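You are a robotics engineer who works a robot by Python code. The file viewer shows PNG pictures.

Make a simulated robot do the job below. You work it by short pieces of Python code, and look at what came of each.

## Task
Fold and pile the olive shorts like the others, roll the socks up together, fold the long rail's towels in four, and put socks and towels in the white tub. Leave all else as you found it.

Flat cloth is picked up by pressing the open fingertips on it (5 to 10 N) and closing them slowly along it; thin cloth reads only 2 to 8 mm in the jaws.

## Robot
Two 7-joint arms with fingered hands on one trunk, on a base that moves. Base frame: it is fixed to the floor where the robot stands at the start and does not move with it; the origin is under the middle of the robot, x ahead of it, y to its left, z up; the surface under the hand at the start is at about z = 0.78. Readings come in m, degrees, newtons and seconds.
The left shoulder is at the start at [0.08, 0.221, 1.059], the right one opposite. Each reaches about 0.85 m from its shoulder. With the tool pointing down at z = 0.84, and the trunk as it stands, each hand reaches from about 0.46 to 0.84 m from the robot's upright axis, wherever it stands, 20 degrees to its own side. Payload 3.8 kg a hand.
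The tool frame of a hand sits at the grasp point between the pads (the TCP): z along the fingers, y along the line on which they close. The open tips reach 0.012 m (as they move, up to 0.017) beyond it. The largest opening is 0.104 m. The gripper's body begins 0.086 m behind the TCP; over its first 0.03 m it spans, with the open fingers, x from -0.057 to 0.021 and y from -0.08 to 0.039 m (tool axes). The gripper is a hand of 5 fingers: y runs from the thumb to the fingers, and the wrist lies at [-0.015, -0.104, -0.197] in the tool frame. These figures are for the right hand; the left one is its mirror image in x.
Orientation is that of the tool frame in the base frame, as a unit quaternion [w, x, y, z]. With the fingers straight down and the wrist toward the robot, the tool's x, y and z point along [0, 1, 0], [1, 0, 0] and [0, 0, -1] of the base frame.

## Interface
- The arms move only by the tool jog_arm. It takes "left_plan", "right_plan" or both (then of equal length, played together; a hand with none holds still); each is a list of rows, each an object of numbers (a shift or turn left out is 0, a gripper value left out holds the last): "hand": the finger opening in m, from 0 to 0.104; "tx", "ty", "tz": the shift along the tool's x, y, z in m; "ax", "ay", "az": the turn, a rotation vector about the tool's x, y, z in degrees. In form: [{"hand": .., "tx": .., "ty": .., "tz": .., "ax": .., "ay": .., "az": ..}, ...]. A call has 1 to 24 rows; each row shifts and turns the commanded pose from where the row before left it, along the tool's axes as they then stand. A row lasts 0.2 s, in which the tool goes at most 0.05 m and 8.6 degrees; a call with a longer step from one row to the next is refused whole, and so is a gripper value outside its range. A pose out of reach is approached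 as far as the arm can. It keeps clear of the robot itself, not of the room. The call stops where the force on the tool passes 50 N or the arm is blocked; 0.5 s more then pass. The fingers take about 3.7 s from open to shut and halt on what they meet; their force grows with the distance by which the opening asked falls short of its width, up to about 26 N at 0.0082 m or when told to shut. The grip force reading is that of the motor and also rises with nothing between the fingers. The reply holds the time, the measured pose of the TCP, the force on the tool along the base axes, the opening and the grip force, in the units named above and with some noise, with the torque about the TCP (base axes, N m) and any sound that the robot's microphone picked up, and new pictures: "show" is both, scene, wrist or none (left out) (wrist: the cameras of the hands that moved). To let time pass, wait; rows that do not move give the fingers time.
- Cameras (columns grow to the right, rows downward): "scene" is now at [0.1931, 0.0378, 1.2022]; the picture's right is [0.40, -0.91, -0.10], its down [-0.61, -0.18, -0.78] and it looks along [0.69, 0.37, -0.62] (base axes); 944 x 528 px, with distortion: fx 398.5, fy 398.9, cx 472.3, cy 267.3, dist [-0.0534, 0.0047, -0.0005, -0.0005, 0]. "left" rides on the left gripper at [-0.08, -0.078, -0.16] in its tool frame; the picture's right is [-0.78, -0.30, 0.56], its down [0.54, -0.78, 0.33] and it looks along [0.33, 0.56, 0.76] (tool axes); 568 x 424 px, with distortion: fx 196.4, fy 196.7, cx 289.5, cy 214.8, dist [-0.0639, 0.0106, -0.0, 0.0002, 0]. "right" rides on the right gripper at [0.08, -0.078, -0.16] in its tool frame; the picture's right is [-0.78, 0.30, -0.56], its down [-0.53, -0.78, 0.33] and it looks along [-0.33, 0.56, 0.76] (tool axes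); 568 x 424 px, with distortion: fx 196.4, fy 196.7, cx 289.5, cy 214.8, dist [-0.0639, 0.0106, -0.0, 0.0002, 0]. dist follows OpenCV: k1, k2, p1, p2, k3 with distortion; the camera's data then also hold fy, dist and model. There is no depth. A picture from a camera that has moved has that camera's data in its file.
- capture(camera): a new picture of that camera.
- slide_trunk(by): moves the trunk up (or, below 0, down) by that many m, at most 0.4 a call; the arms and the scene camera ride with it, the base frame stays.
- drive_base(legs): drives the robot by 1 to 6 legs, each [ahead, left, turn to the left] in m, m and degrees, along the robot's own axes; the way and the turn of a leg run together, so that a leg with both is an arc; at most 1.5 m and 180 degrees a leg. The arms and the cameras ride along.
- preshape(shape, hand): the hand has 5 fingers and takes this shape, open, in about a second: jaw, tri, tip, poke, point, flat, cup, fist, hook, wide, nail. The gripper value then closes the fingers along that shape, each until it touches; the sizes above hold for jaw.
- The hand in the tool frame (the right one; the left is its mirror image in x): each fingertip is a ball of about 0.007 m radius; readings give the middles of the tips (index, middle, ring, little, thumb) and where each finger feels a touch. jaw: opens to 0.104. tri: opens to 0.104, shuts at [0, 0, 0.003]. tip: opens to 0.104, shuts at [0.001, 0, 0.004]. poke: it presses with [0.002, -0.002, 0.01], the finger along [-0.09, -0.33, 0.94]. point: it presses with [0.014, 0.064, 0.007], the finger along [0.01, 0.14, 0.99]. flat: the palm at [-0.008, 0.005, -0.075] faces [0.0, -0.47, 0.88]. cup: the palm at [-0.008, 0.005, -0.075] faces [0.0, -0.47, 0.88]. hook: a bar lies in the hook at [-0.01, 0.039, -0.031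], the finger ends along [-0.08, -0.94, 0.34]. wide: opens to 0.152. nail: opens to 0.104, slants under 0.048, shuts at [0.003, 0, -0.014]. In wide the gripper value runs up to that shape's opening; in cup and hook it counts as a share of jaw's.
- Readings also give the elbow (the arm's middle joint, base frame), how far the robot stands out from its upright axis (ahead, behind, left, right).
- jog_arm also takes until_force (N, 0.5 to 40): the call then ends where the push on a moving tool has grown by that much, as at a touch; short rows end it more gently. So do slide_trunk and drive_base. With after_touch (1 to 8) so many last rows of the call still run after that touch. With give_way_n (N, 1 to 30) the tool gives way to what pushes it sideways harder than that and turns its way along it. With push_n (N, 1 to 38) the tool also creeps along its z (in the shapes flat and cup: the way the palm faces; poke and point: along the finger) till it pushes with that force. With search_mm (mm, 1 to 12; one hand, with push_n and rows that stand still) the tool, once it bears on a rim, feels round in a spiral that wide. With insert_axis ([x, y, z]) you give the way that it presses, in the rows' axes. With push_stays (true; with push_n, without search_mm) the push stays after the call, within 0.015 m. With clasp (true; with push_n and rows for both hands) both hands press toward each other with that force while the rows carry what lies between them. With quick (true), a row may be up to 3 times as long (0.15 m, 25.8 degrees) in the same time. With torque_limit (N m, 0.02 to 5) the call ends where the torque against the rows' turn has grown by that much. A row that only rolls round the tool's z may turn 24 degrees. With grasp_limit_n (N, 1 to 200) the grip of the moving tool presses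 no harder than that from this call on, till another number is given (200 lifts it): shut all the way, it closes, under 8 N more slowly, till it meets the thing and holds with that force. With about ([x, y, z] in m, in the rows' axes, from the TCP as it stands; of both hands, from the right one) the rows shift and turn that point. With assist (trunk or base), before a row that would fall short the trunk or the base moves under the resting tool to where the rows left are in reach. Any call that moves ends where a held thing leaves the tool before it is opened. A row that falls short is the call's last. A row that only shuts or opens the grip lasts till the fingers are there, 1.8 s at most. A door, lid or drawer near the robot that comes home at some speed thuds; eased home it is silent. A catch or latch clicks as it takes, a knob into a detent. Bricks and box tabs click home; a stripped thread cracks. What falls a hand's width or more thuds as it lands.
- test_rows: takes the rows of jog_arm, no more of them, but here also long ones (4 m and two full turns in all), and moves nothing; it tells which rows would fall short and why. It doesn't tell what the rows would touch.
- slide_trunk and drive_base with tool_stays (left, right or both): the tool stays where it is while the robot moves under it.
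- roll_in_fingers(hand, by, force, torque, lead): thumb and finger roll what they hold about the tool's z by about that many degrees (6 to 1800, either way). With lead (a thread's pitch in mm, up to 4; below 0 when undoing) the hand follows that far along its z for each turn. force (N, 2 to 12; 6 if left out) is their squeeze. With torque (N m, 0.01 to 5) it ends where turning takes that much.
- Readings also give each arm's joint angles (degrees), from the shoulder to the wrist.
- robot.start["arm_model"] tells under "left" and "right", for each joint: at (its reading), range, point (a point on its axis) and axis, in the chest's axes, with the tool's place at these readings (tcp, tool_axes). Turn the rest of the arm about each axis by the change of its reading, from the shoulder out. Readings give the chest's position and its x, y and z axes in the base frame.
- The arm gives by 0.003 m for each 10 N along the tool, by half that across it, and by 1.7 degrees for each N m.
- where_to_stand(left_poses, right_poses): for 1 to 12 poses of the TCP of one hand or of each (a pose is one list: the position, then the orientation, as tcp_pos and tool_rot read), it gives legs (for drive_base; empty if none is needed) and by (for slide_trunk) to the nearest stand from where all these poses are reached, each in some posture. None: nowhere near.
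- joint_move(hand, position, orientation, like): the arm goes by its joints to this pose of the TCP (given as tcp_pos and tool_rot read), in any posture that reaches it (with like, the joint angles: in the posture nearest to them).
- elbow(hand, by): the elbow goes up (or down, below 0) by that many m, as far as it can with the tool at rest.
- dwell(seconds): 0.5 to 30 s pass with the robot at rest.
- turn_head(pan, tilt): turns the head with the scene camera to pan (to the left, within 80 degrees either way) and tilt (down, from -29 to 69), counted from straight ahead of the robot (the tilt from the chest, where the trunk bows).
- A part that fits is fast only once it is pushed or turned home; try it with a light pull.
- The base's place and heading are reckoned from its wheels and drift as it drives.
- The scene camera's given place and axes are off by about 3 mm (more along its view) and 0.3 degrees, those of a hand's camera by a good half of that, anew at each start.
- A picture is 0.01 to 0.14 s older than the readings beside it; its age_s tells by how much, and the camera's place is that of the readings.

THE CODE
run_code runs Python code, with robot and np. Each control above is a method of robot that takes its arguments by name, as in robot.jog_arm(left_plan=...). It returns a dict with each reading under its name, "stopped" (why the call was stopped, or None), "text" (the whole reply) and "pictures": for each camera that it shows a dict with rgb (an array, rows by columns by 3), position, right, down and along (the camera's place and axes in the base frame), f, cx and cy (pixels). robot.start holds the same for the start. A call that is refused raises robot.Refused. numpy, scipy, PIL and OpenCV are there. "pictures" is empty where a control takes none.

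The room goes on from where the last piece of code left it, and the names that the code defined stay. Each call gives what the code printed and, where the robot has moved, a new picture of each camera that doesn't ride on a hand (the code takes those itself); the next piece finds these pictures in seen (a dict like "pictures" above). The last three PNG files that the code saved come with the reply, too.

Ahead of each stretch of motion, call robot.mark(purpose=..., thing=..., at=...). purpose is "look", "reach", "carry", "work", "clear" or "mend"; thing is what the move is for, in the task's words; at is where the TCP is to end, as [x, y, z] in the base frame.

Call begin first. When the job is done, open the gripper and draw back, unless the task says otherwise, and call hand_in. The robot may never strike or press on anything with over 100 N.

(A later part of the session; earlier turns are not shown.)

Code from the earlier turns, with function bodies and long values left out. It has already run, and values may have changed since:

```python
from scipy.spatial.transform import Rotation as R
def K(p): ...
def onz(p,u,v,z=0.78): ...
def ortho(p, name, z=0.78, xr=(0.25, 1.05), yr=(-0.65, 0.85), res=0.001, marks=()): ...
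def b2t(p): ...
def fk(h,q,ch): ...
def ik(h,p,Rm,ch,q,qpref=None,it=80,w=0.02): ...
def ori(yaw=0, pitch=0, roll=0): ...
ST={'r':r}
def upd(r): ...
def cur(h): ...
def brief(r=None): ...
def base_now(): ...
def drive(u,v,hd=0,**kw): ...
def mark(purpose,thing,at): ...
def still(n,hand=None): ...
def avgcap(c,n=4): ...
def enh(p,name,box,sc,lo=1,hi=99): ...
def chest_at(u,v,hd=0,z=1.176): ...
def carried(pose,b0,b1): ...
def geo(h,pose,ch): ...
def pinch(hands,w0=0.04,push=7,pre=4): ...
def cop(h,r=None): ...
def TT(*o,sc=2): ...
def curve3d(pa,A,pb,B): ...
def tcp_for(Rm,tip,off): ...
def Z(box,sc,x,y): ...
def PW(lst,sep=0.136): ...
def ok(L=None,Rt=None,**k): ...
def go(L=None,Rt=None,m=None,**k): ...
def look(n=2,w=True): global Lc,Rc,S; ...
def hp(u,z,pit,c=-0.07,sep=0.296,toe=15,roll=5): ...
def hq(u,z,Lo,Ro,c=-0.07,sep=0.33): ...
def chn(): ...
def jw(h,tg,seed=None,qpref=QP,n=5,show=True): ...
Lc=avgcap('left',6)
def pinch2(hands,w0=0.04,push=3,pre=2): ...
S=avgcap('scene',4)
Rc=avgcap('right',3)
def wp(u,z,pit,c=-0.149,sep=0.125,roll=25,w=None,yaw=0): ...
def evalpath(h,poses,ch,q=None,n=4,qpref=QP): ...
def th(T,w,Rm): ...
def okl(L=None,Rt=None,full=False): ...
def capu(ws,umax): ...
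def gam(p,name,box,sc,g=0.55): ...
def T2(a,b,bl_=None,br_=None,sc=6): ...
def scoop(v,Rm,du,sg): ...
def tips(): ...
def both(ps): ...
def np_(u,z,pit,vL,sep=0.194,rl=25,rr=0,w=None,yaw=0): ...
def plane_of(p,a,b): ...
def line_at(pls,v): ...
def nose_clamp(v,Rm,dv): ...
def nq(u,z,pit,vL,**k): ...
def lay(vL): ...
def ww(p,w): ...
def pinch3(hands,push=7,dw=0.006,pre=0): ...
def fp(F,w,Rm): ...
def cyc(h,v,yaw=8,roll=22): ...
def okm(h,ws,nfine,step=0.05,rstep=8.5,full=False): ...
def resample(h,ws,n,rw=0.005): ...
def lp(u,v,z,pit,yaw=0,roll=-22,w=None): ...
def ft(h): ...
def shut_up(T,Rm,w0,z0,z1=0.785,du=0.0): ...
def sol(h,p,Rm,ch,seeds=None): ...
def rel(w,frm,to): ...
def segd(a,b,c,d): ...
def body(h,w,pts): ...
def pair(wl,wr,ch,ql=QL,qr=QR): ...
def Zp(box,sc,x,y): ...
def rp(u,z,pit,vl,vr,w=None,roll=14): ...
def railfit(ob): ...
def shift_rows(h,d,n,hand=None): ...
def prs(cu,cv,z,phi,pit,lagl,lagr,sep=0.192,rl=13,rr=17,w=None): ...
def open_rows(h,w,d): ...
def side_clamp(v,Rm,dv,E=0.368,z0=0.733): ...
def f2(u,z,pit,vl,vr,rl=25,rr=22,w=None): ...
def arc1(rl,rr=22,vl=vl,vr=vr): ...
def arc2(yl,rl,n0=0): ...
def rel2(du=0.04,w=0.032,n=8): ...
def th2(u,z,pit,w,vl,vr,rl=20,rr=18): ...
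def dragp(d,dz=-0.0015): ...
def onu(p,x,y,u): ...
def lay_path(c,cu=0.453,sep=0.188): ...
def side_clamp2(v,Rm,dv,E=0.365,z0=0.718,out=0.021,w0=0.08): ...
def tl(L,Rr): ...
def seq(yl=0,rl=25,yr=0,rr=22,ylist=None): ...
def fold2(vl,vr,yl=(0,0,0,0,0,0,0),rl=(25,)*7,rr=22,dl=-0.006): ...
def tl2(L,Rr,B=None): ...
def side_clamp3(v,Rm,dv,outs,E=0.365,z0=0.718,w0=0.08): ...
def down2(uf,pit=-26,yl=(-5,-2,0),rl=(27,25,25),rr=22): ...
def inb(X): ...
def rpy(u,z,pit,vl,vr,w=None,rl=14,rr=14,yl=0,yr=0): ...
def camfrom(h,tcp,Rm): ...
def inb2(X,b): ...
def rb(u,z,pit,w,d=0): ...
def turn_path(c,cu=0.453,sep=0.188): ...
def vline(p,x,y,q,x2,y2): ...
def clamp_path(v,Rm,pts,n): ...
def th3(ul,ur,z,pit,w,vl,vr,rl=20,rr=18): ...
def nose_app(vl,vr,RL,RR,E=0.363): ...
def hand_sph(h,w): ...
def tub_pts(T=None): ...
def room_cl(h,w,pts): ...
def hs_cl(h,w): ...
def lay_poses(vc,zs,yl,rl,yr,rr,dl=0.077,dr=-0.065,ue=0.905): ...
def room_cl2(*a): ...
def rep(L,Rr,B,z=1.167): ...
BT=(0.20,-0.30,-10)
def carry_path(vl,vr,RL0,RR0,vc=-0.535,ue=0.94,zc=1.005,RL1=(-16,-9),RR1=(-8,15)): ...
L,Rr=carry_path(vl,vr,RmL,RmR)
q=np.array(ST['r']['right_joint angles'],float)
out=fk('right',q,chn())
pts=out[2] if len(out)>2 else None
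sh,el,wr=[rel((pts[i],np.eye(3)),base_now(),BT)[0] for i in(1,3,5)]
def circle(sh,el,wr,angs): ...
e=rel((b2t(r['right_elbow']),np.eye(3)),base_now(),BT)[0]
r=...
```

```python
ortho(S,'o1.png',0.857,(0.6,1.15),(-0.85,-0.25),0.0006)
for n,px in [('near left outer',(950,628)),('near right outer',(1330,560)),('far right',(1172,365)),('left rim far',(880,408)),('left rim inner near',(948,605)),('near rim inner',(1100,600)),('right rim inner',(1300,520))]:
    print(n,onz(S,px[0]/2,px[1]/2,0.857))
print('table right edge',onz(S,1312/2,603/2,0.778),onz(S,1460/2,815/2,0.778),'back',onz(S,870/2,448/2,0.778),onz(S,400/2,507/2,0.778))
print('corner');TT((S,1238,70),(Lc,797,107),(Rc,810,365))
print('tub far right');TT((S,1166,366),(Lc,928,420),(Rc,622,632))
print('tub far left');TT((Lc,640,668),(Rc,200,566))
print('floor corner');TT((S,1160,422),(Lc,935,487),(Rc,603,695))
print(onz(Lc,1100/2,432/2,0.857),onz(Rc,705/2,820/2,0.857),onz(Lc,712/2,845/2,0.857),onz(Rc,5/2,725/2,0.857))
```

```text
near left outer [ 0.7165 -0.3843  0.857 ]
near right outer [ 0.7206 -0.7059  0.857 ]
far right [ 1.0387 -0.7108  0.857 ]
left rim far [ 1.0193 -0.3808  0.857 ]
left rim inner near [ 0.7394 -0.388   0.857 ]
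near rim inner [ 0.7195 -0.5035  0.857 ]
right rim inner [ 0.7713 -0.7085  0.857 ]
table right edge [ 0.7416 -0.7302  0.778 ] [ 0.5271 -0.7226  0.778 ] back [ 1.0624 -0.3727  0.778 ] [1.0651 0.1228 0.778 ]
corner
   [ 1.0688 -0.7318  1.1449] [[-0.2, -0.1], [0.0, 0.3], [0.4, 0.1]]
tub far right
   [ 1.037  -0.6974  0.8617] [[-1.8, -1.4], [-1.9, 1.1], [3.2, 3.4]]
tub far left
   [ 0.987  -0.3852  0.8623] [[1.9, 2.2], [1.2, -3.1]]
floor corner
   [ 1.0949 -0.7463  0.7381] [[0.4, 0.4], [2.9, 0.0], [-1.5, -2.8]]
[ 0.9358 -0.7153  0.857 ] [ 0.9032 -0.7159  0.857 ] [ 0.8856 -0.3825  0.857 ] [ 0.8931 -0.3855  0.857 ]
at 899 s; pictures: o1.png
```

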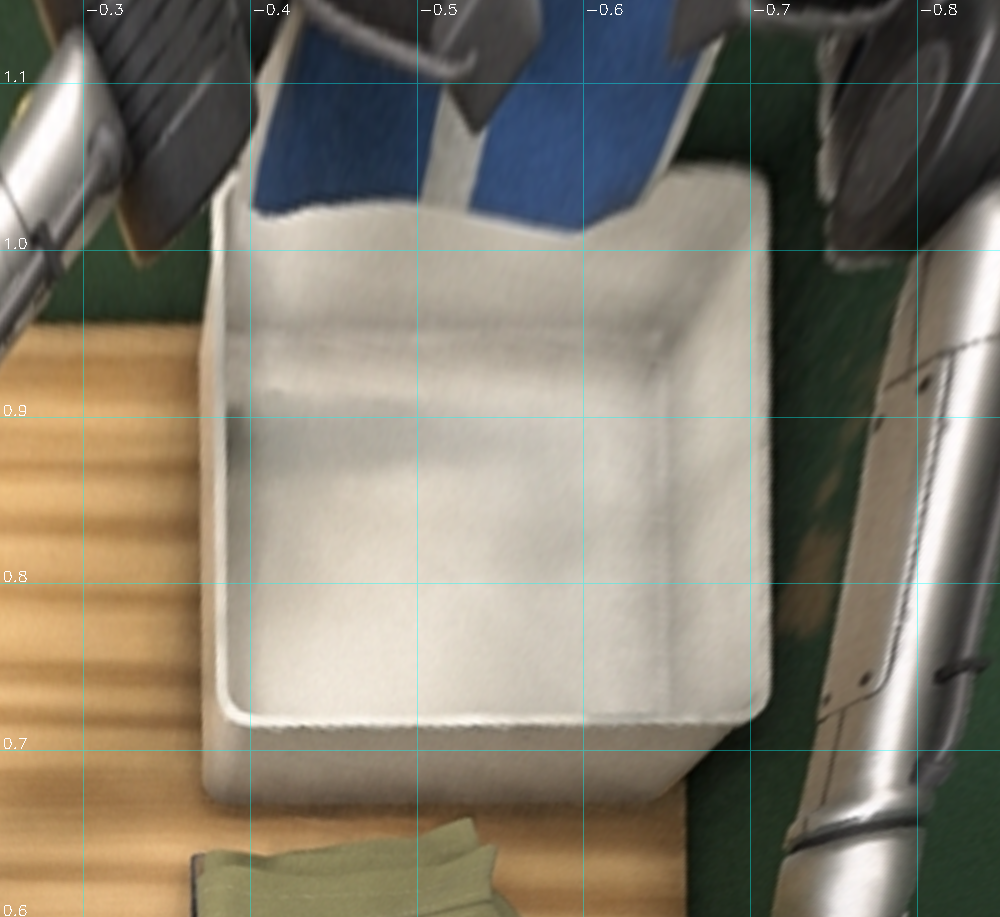

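```python
TUB=dict(u0=0.722,u1=1.043,v0=-0.706,v1=-0.387);TP=tub_pts()
def lay2(vc,zs,yl,rl,yr,rr,sep=0.141,ue=0.905,l=0.098,zend=0.038):
    P=[(ue+0.055,zs+0.175,44),(ue+0.072,zs+l+0.006,44),(ue+0.05,zs+l-0.008,40),(ue+0.025,zs+0.068,34),(ue,zs+zend,27)]
    return [((u,vc+sep/2,z),ori(yl,pit,rl)) for u,z,pit in P],[((u,vc-sep/2,z),ori(yr,pit,rr)) for u,z,pit in P]
def rep2(L,Rr):
    ch=chn();q1,q2=[np.array(ST['r'][h+'_joint angles'],float) for h in('left','right')];a0,b0=q1.copy(),q2.copy()
    for a,b in zip(L,Rr):
        q1,e1,er1,p1=ik('left',np.array(a[0],float),a[1],ch,q1,qpref=a0,it=45);q2,e2,er2,p2=ik('right',np.array(b[0],float),b[1],ch,q2,qpref=b0,it=45)
        cl=min(segd(a_,b_,c,d)-r1-r2 for a_,b_,r1 in body('left',a,p1) for c,d,r2 in body('right',b,p2))
        print(np.round(a[0],3),'e %.4f cl %.3f'%(max(e1,e2),cl),room_cl2('left',a,p1),room_cl2('right',b,p2),'sw %.2f %.2f'%(np.linalg.norm(p1[5]-p1[1]),np.linalg.norm(p2[5]-p2[1])),np.round(q1).astype(int),np.round(q2).astype(int),np.round(p2[3],2))
for cfg in[(-0.543,0.783,-16,-9,-10,15),(-0.543,0.783,-16,-10,-10,13)]:
    L,Rr=lay2(*cfg);rep2(L,Rr);print(tl2(L,Rr))
```

```text
[ 0.96  -0.473  0.958] e 0.0000 cl 0.022 (0.105, 0.071, 0.144) (0.11, 0.044, 0.098) sw 0.60 0.58 [ 65  -9 -41  41 -28 -23  65] [ 58  24 -32  55  46 -14   4] [ 0.42 -0.63  1.01]
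[ 0.977 -0.473  0.887] e 0.0144 cl 0.022 (0.042, 0.054, 0.096) (0.052, 0.044, 0.075) sw 0.62 0.61 [ 74 -18 -42   8 -91 -13 133] [ 71  21 -71  31  48   9  32] [ 0.45 -0.61  1.05]
[ 0.955 -0.473  0.873] e 0.0001 cl 0.022 (0.036, 0.074, 0.085) (0.044, 0.044, 0.066) sw 0.62 0.60 [ 75 -21 -56   4 -70 -12 126] [ 64  26 -58  43  48  -1  23] [ 0.43 -0.63  1.03]
[ 0.93  -0.473  0.851] e 0.0108 cl 0.021 (0.025, 0.093, 0.074) (0.039, 0.037, 0.058) sw 0.62 0.58 [ 75 -21 -90   4 -13 -12 105] [ 57  28 -46  51  49 -11  14] [ 0.41 -0.64  1.  ]
[ 0.905 -0.473  0.821] e 0.0168 cl 0.020 (0.009, 0.111, 0.062) (0.026, 0.039, 0.046) sw 0.62 0.58 [ 74 -21 -90   4  19 -12  75] [ 52  27 -38  55  48 -20  10] [ 0.39 -0.64  0.99]
left hand would fall short: row 2 (row 2: the arm is stretched; short by 0.029 m and 0.0 degrees; another posture of the arm reaches the last pose; wi
[ 0.96  -0.473  0.958] e 0.0000 cl 0.020 (0.104, 0.07, 0.144) (0.111, 0.051, 0.092) sw 0.60 0.57 [ 65  -9 -41  42 -27 -22  64] [ 57  21 -28  57  37 -16   7] [ 0.42 -0.62  1.  ]
[ 0.977 -0.473  0.887] e 0.0140 cl 0.020 (0.041, 0.053, 0.097) (0.053, 0.051, 0.074) sw 0.62 0.61 [ 70 -16 -39  15 -85 -12 122] [ 68  21 -60  33  47   5  22] [ 0.45 -0.61  1.04]
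[ 0.955 -0.473  0.873] e 0.0000 cl 0.020 (0.035, 0.073, 0.085) (0.045, 0.05, 0.067) sw 0.62 0.60 [ 68 -16 -41  19 -58 -13  97] [ 59  23 -44  45  45  -5  12] [ 0.42 -0.62  1.01]
[ 0.93  -0.473  0.851] e 0.0000 cl 0.019 (0.024, 0.092, 0.075) (0.039, 0.049, 0.059) sw 0.61 0.58 [ 61 -12 -42  34 -25 -21  65] [ 53  23 -34  53  41 -15   9] [ 0.4  -0.62  0.99]
[ 0.905 -0.473  0.821] e 0.0000 cl 0.018 (0.008, 0.11, 0.062) (0.028, 0.046, 0.048) sw 0.61 0.58 [ 59 -10 -45  38 -12 -27  56] [ 49  24 -31  56  40 -23   9] [ 0.39 -0.62  0.98]
left hand would fall short: row 2 (row 2: the arm is stretched; short by 0.029 m and 0.0 degrees; another posture of the arm reaches the last pose; wi
at 900 s; pictures: scene
```

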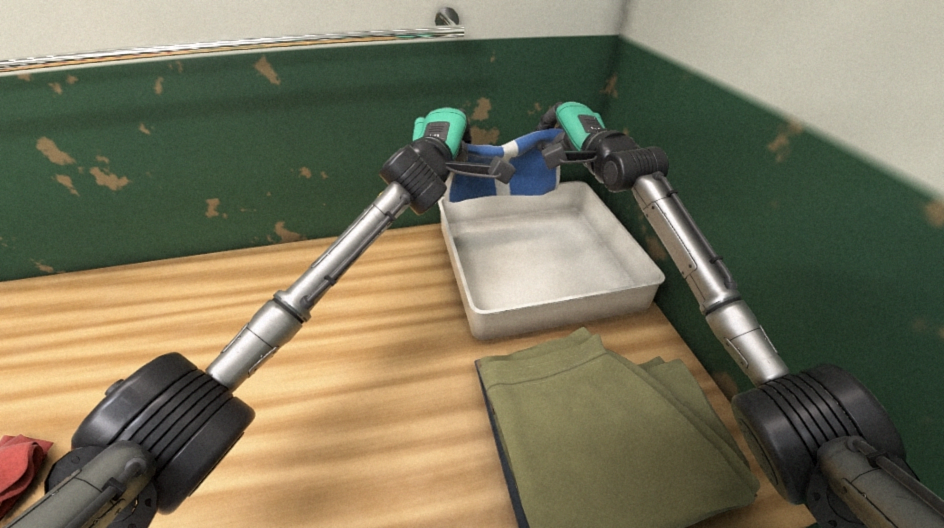

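```python
def lay2(vc,zs,yl,rl,yr,rr,sep=0.141,ue=0.875,l=0.098,zend=0.036):
    P=[(ue+0.066,zs+0.165,43),(ue+0.066,zs+l+0.006,42),(ue+0.046,zs+l-0.007,39),(ue+0.024,zs+0.068,34),(ue,zs+zend,27)]
    return [((u,vc+sep/2,z),ori(yl,pit,rl)) for u,z,pit in P],[((u,vc-sep/2,z),ori(yr,pit,rr)) for u,z,pit in P]
for cfg in[(-0.55,0.783,-17,-9,-10,14)]:
    L,Rr=lay2(*cfg);rep2(L,Rr);print(tl2(L,Rr))
    a=L[-1];
    for c,r_ in hand_sph('left',a): print(np.round(c,3),round(np.linalg.norm(TP-c,axis=1).min()-r_,3))
```

```text
[ 0.941 -0.48   0.948] e 0.0000 cl 0.023 (0.1, 0.089, 0.133) (0.098, 0.041, 0.082) sw 0.59 0.56 [ 62  -8 -43  47 -25 -26  63] [ 53  25 -27  62  40 -17   7] [ 0.4  -0.63  0.99]
[ 0.941 -0.48   0.887] e 0.0000 cl 0.023 (0.047, 0.088, 0.082) (0.047, 0.04, 0.066) sw 0.61 0.58 [ 61 -12 -40  35 -45 -18  79] [ 54  26 -37  53  47  -7   6] [ 0.4  -0.63  0.99]
[ 0.921 -0.48   0.874] e 0.0000 cl 0.022 (0.04, 0.106, 0.072) (0.039, 0.04, 0.059) sw 0.60 0.57 [ 57  -9 -43  43 -33 -23  69] [ 49  26 -31  59  42 -13   7] [ 0.39 -0.63  0.98]
[ 0.899 -0.48   0.851] e 0.0000 cl 0.021 (0.027, 0.123, 0.061) (0.032, 0.038, 0.051) sw 0.59 0.56 [ 55  -8 -45  48 -23 -28  62] [ 45  27 -28  64  40 -19   9] [ 0.37 -0.64  0.97]
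[ 0.875 -0.48   0.819] e 0.0000 cl 0.020 (0.011, 0.14, 0.049) (0.02, 0.036, 0.041) sw 0.59 0.55 [ 53  -7 -47  49 -14 -33  57] [ 42  28 -27  66  40 -25  10] [ 0.36 -0.64  0.96]
every row is in reach
[ 0.882 -0.489  0.821] 0.085
[ 0.893 -0.488  0.85 ] 0.089
[ 0.89  -0.483  0.884] 0.088
[ 0.86  -0.469  0.909] 0.083
[ 0.889 -0.473  0.818] 0.069
[ 0.899 -0.473  0.848] 0.073
[ 0.897 -0.466  0.881] 0.072
[ 0.866 -0.452  0.906] 0.068
[ 0.893 -0.456  0.819] 0.053
[ 0.904 -0.456  0.849] 0.056
[ 0.903 -0.45   0.879] 0.055
[ 0.872 -0.436  0.904] 0.054
[ 0.894 -0.439  0.828] 0.038
[ 0.905 -0.439  0.857] 0.042
[ 0.909 -0.435  0.876] 0.041
[ 0.878 -0.421  0.902] 0.042
[ 0.867 -0.478  0.812] 0.072
[ 0.841 -0.467  0.825] 0.063
[ 0.818 -0.453  0.848] 0.044
[ 0.805 -0.422  0.895] 0.011
[ 0.762 -0.403  0.921] 0.024
[ 0.716 -0.383  0.943] 0.038
[ 0.719 -0.488  0.936] 0.049
at 900 s; pictures: scene
```

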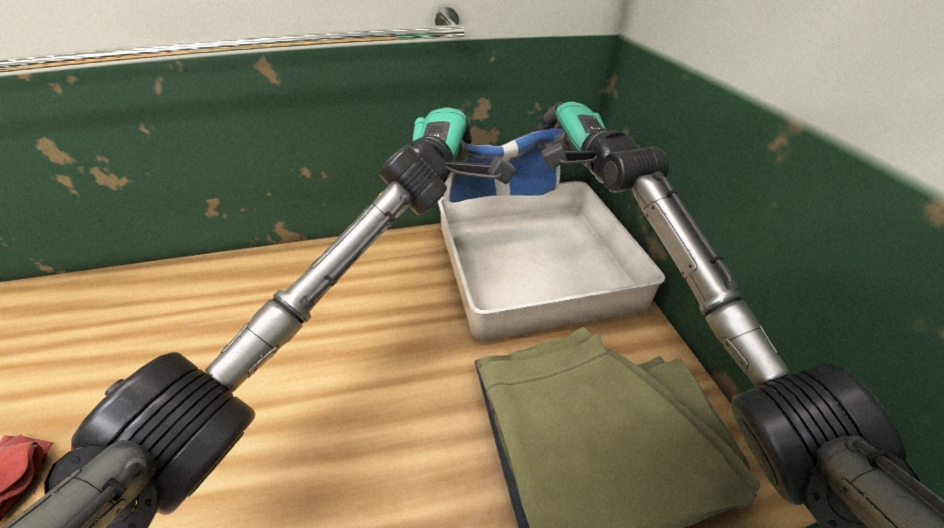

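```python
LL,LR=lay2(-0.55,0.783,-17,-9,-10,14)
r=go(LL[:2],LR[:2],m=('carry','blue towel',LL[-1][0]),step=0.018,rstep=4)
print(r['stopped']);look(3)
```

```text
left [ 0.9404 -0.4797  0.8872] z [ 0.58 -0.34 -0.73] y [ 0.71 -0.22  0.67] F [ 0.8609  1.1743 -0.4   ] w 0.0011 g 8.5 q [69, -7, -67, 33, -34, -22, 98] elb [ 0.52 -0.16  1.04]
right [ 0.9415 -0.6207  0.8869] z [ 0.68  0.12 -0.72] y [ 0.73 -0.13  0.67] F [ 0.0694  0.1876 -1.2   ] w 0.007 g 20.3 q [55, 24, -36, 51, 50, -7, 2] elb [ 0.4  -0.63  1.  ]
t 902.3 base [ 0.1983 -0.2615] -9.4 chest z 1.1671
None
at 904 s; pictures: scene, s.png, l.png, r.png
```

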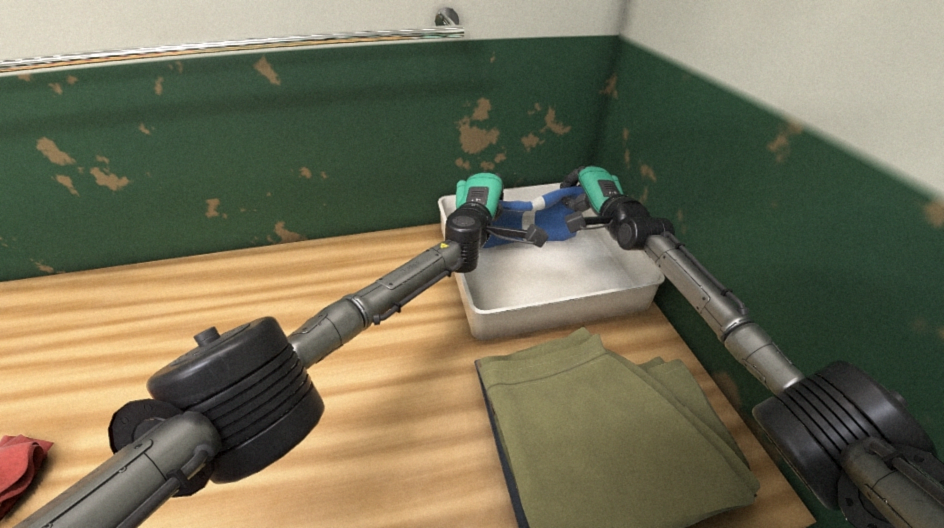

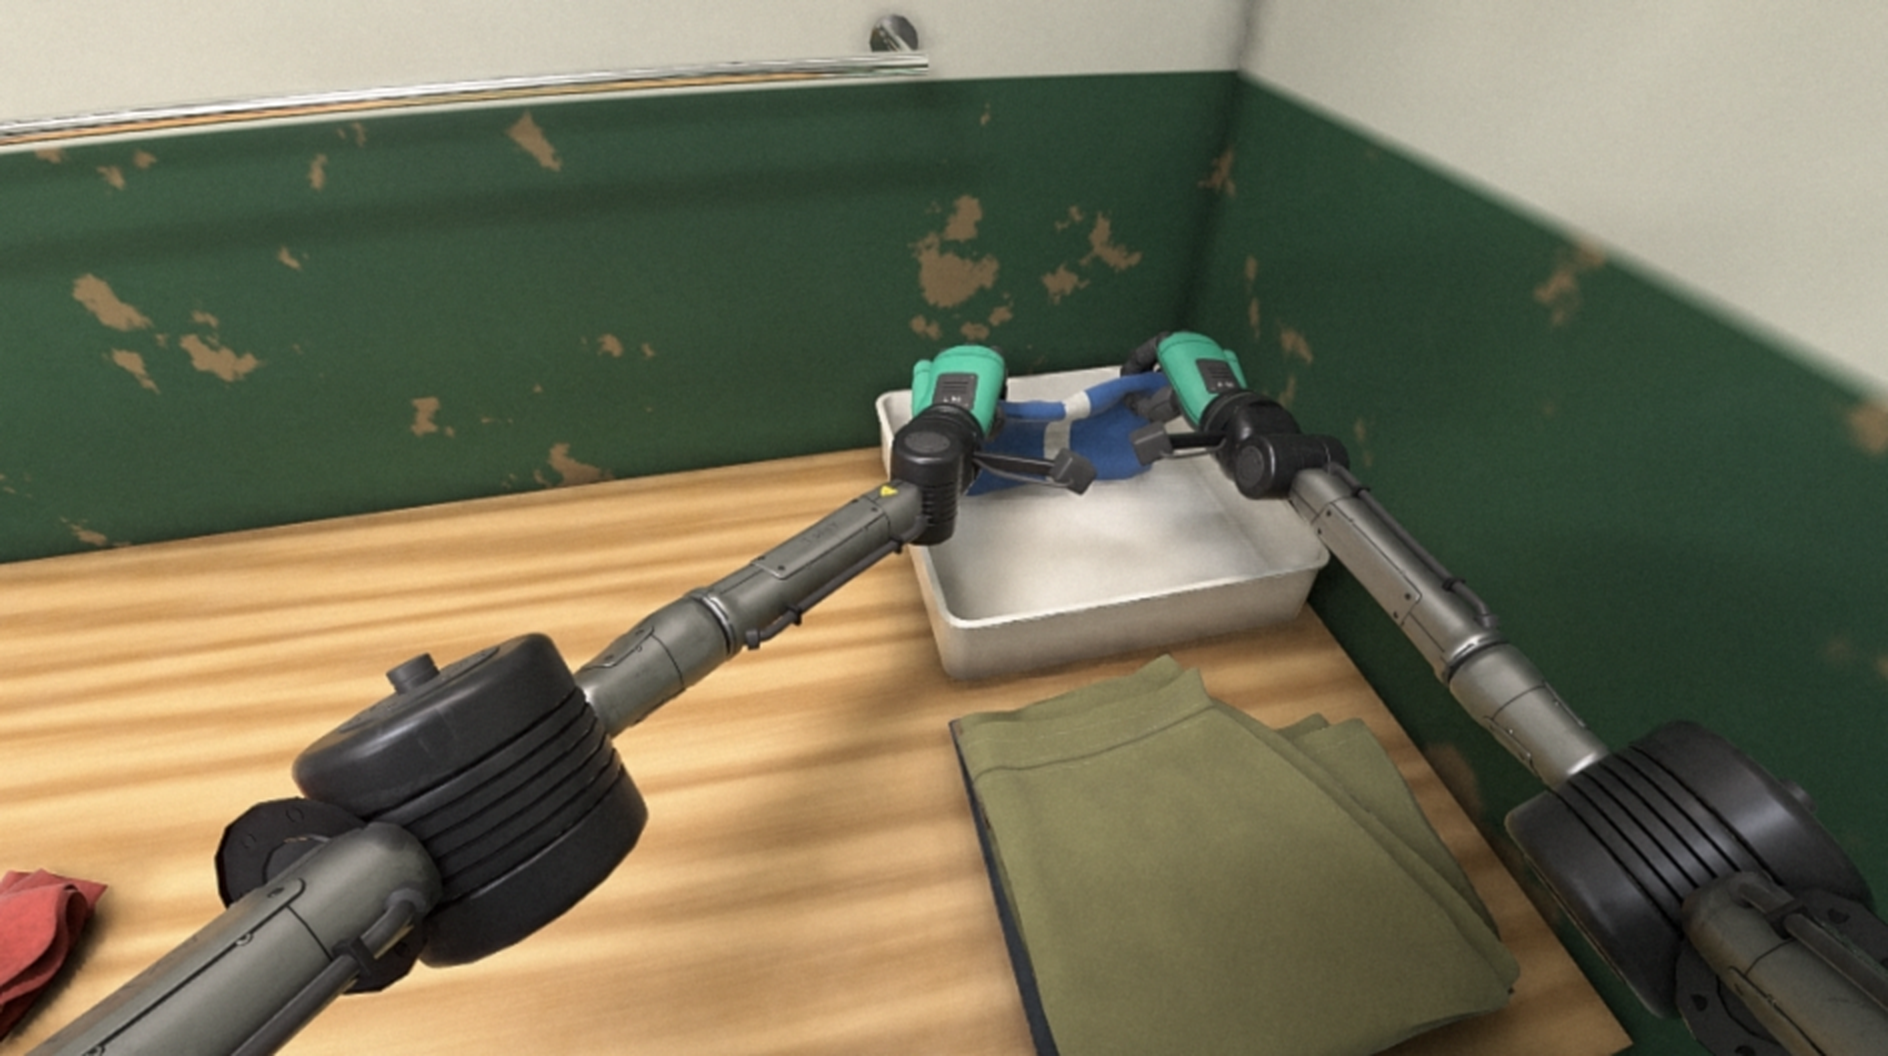

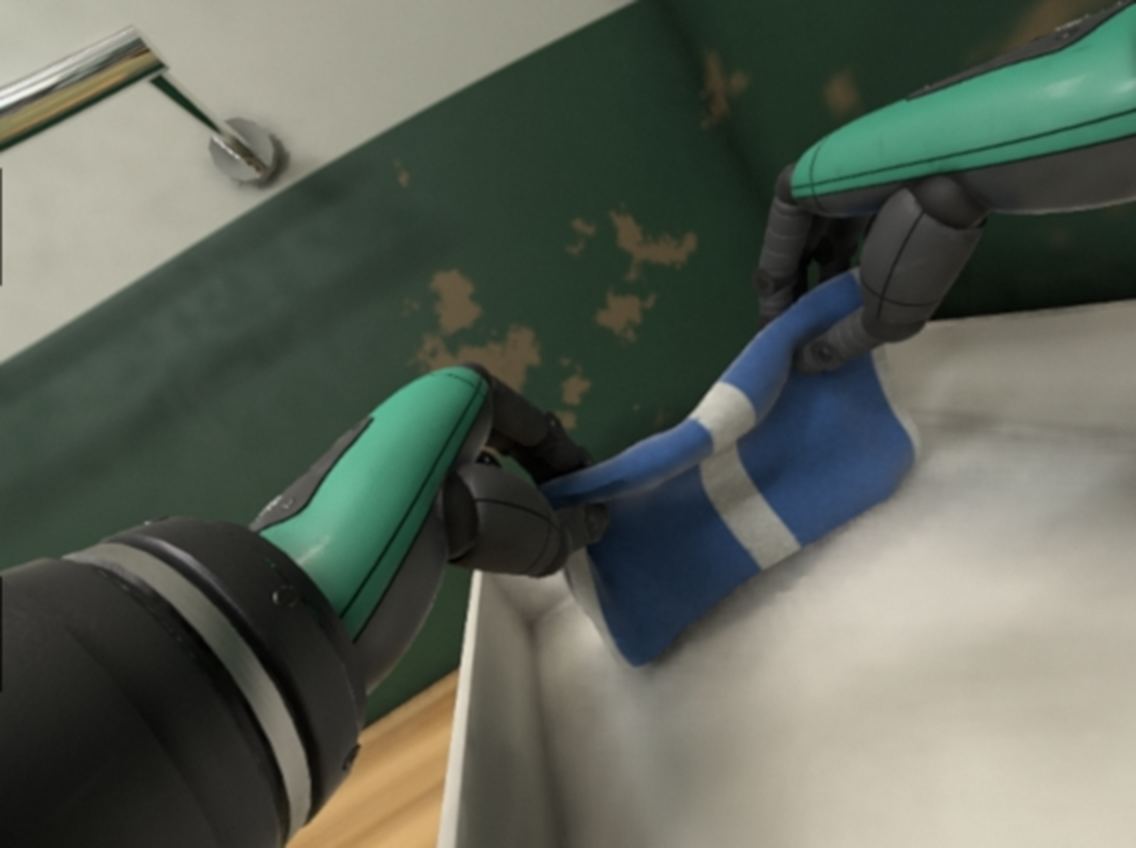

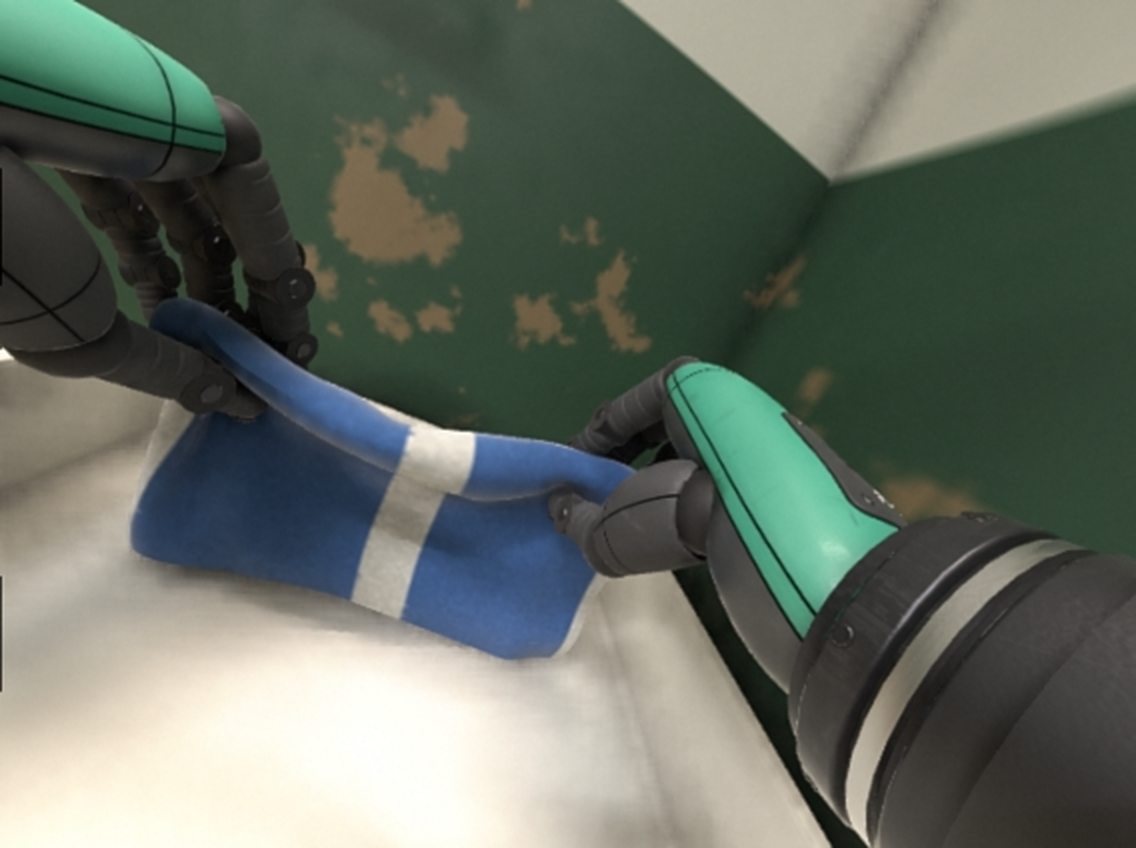

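```python
r=go(LL[2:],LR[2:],m=('carry','blue towel'),step=0.008,rstep=2,until_force=6)
print(r['stopped']);look(3)
```

```text
left [ 0.8753 -0.4793  0.8193] z [ 0.39 -0.28 -0.88] y [ 0.85 -0.26  0.46] F [0.5833 0.424  0.3   ] w 0.0014 g 9.1 q [68, 0, -80, 48, -1, -34, 82] elb [ 0.53 -0.13  1.03]
right [ 0.8745 -0.6203  0.8189] z [ 0.47  0.16 -0.87] y [ 0.88 -0.15  0.45] F [ 0.4792  0.1426 -1.    ] w 0.0073 g 20.3 q [44, 27, -28, 64, 41, -25, 9] elb [ 0.36 -0.64  0.96]
t 907.8 base [ 0.1982 -0.2615] -9.4 chest z 1.1673
None
at 909 s; pictures: scene, s.png, l.png, r.png
```

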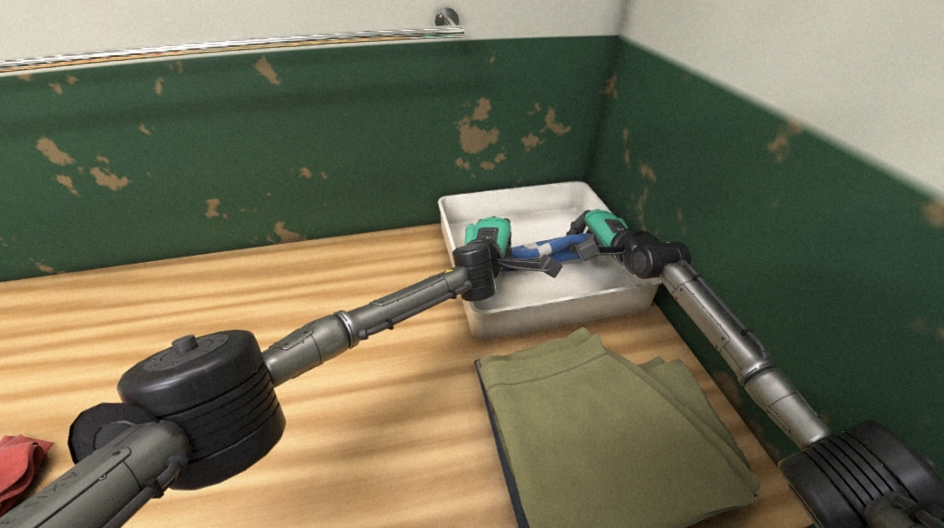

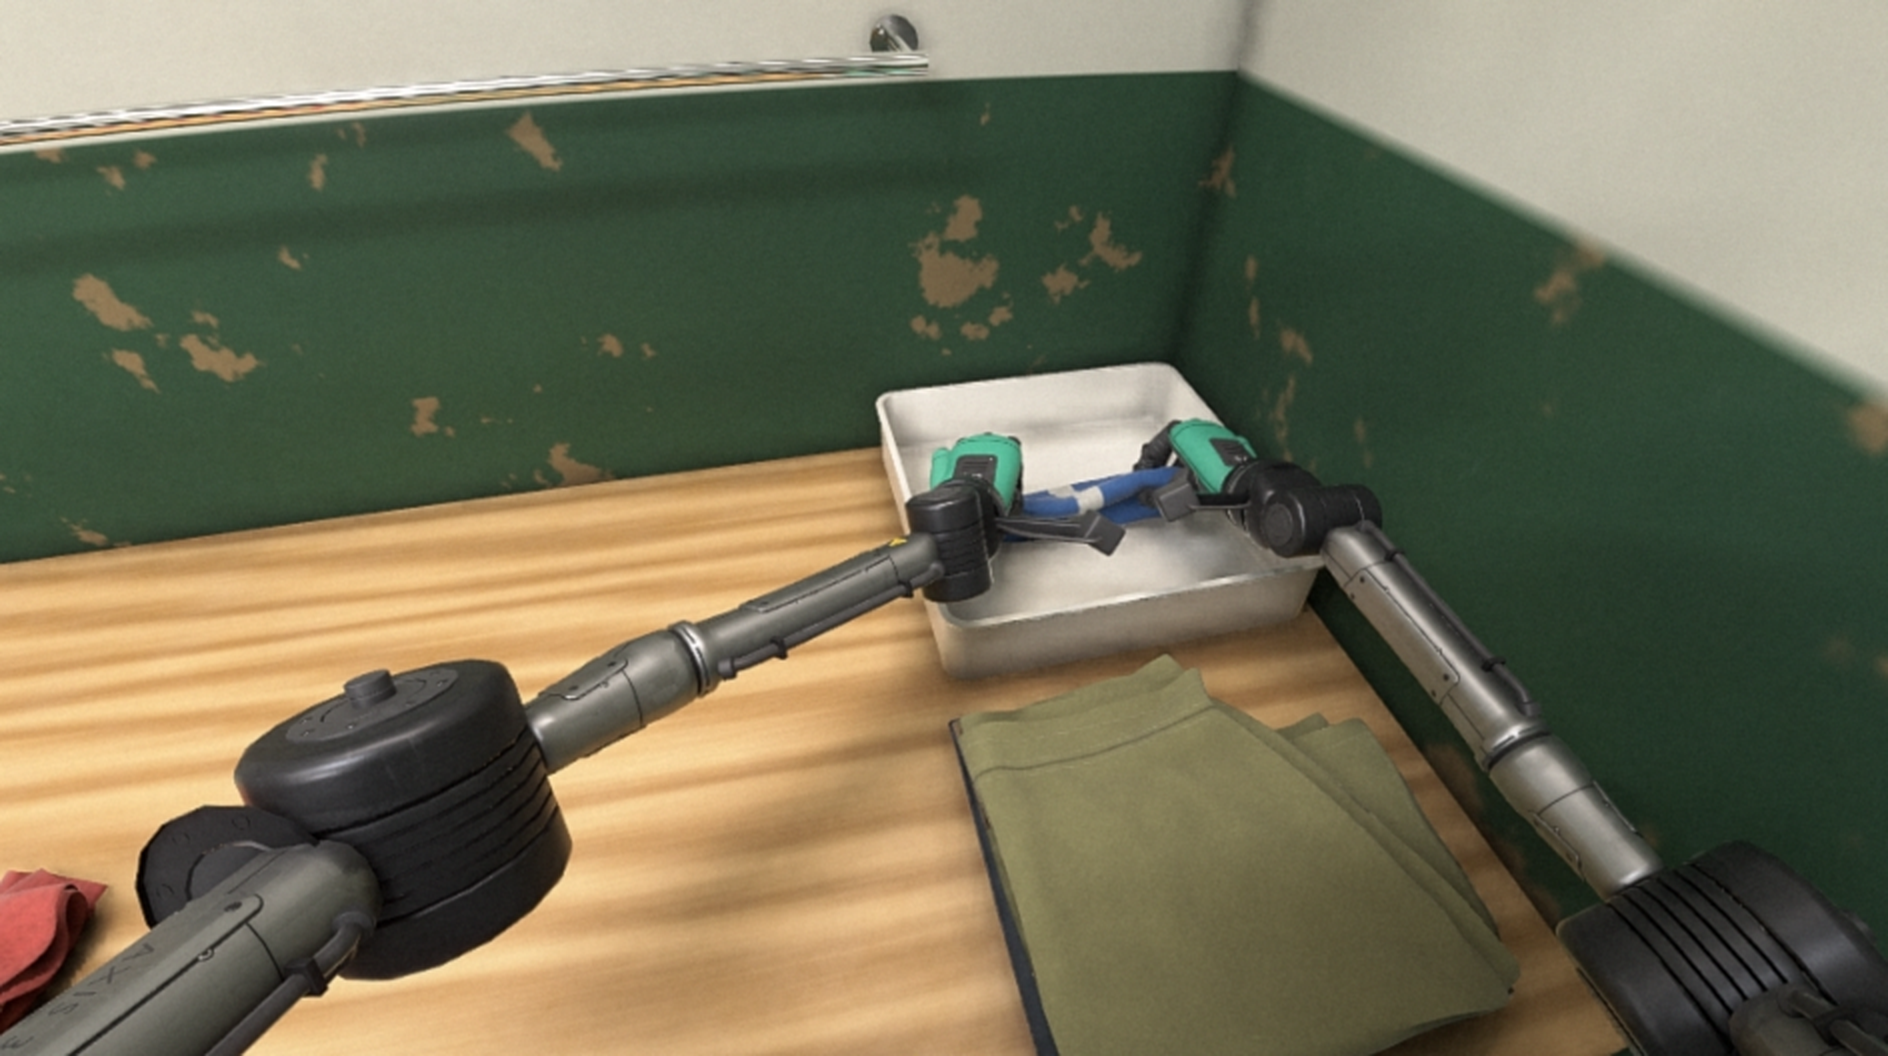

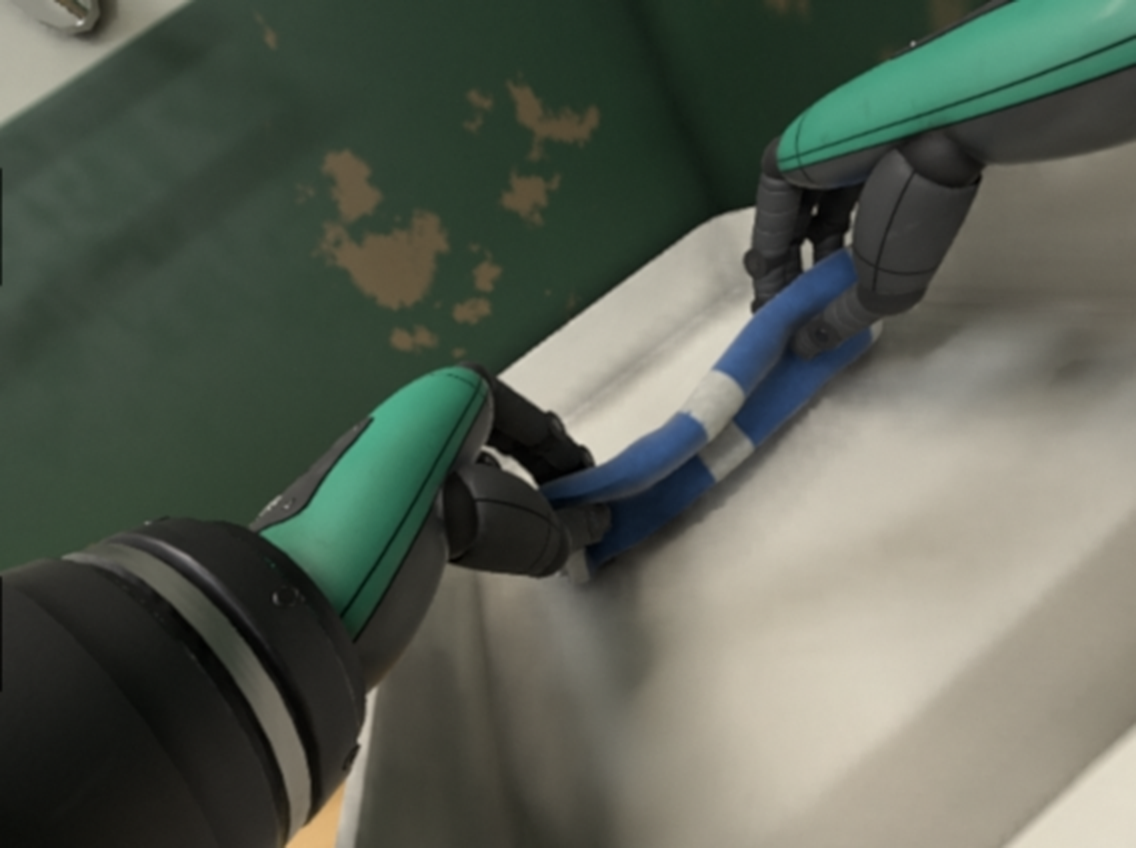

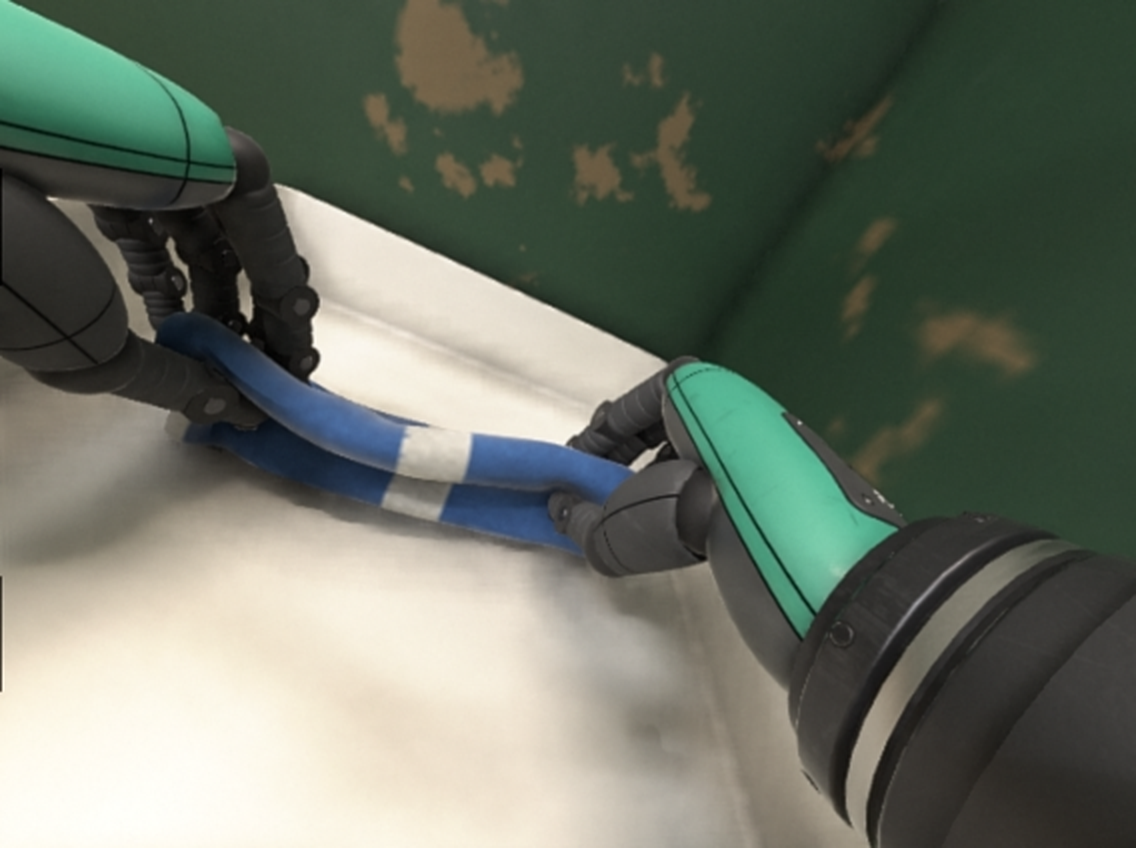

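```python
def release(P=((0.0,0.0,0.012),(0.0,0.0,0.012),(-0.006,-0.001,0.018),(-0.012,-0.002,0.024),(-0.018,-0.002,0.03),(-0.024,-0.002,0.036),(-0.03,-0.001,0.042),(-0.036,0.001,0.048),(-0.041,0.005,0.053),(-0.045,0.012,0.057),(-0.047,0.025,0.06))):
    out=[]
    for h in('left','right'):
        p,Rm=cur(h);T=p+Rm@np.array([0,-0.011,0.003])
        out.append([th(T+np.array([du,0,dz]),w,Rm) for du,dz,w in P])
    return out
L,Rr=release();rep2(L[::2],Rr[::2])
cl=min(min(room_cl2('left',a,fk('left',np.array(ST['r']['left_joint angles'],float),chn())[2])[0] for a in L),1)
print(cl)
if cl>0.004:
    r=go(L,Rr,m=('clear','blue towel'));print(r['stopped']);look(3)
```

```text
[ 0.878 -0.48   0.821] e 0.0000 cl 0.020 (0.014, 0.136, 0.051) (0.021, 0.035, 0.042) sw 0.59 0.56 [ 68  -1 -80  48  -1 -35  82] [ 43  28 -28  65  42 -25   9] [ 0.36 -0.64  0.96]
[ 0.874 -0.481  0.821] e 0.0000 cl 0.019 (0.014, 0.138, 0.05) (0.021, 0.034, 0.043) sw 0.59 0.55 [ 68   0 -80  49  -1 -36  82] [ 42  28 -28  66  41 -25  10] [ 0.36 -0.64  0.96]
[ 0.867 -0.482  0.823] e 0.0000 cl 0.019 (0.017, 0.143, 0.05) (0.021, 0.031, 0.04) sw 0.58 0.55 [ 68   0 -80  52  -1 -37  82] [ 41  29 -27  69  40 -26  11] [ 0.35 -0.64  0.96]
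[ 0.861 -0.484  0.826] e 0.0000 cl 0.018 (0.02, 0.147, 0.053) (0.021, 0.028, 0.041) sw 0.58 0.54 [ 67   1 -80  55  -1 -39  82] [ 39  30 -26  71  39 -27  12] [ 0.35 -0.65  0.96]
[ 0.854 -0.485  0.835] e 0.0000 cl 0.018 (0.028, 0.15, 0.059) (0.024, 0.023, 0.046) sw 0.57 0.53 [ 68   2 -80  58  -1 -42  82] [ 38  31 -25  74  39 -29  13] [ 0.34 -0.65  0.96]
[ 0.851 -0.486  0.857] e 0.0000 cl 0.017 (0.047, 0.151, 0.077) (0.029, 0.018, 0.066) sw 0.56 0.52 [ 69   4 -79  62   2 -44  80] [ 38  32 -24  78  38 -32  15] [ 0.34 -0.66  0.96]
0.014
left [ 0.8515 -0.4863  0.8567] z [ 0.39 -0.28 -0.88] y [ 0.85 -0.26  0.46] F [ 0.5589  0.6462 -0.1   ] w 0.0585 g 0.0 q [70, 4, -80, 61, 3, -44, 80] elb [ 0.54 -0.11  1.03]
right [ 0.8508 -0.6247  0.8564] z [ 0.47  0.16 -0.87] y [ 0.88 -0.15  0.45] F [ 0.1979  0.2467 -0.7   ] w 0.0582 g 0.0 q [39, 32, -24, 77, 38, -32, 15] elb [ 0.34 -0.66  0.96]
t 912.2 base [ 0.1982 -0.2615] -9.4 chest z 1.1667
None
at 912 s; pictures: scene, s.png, l.png, r.png
```

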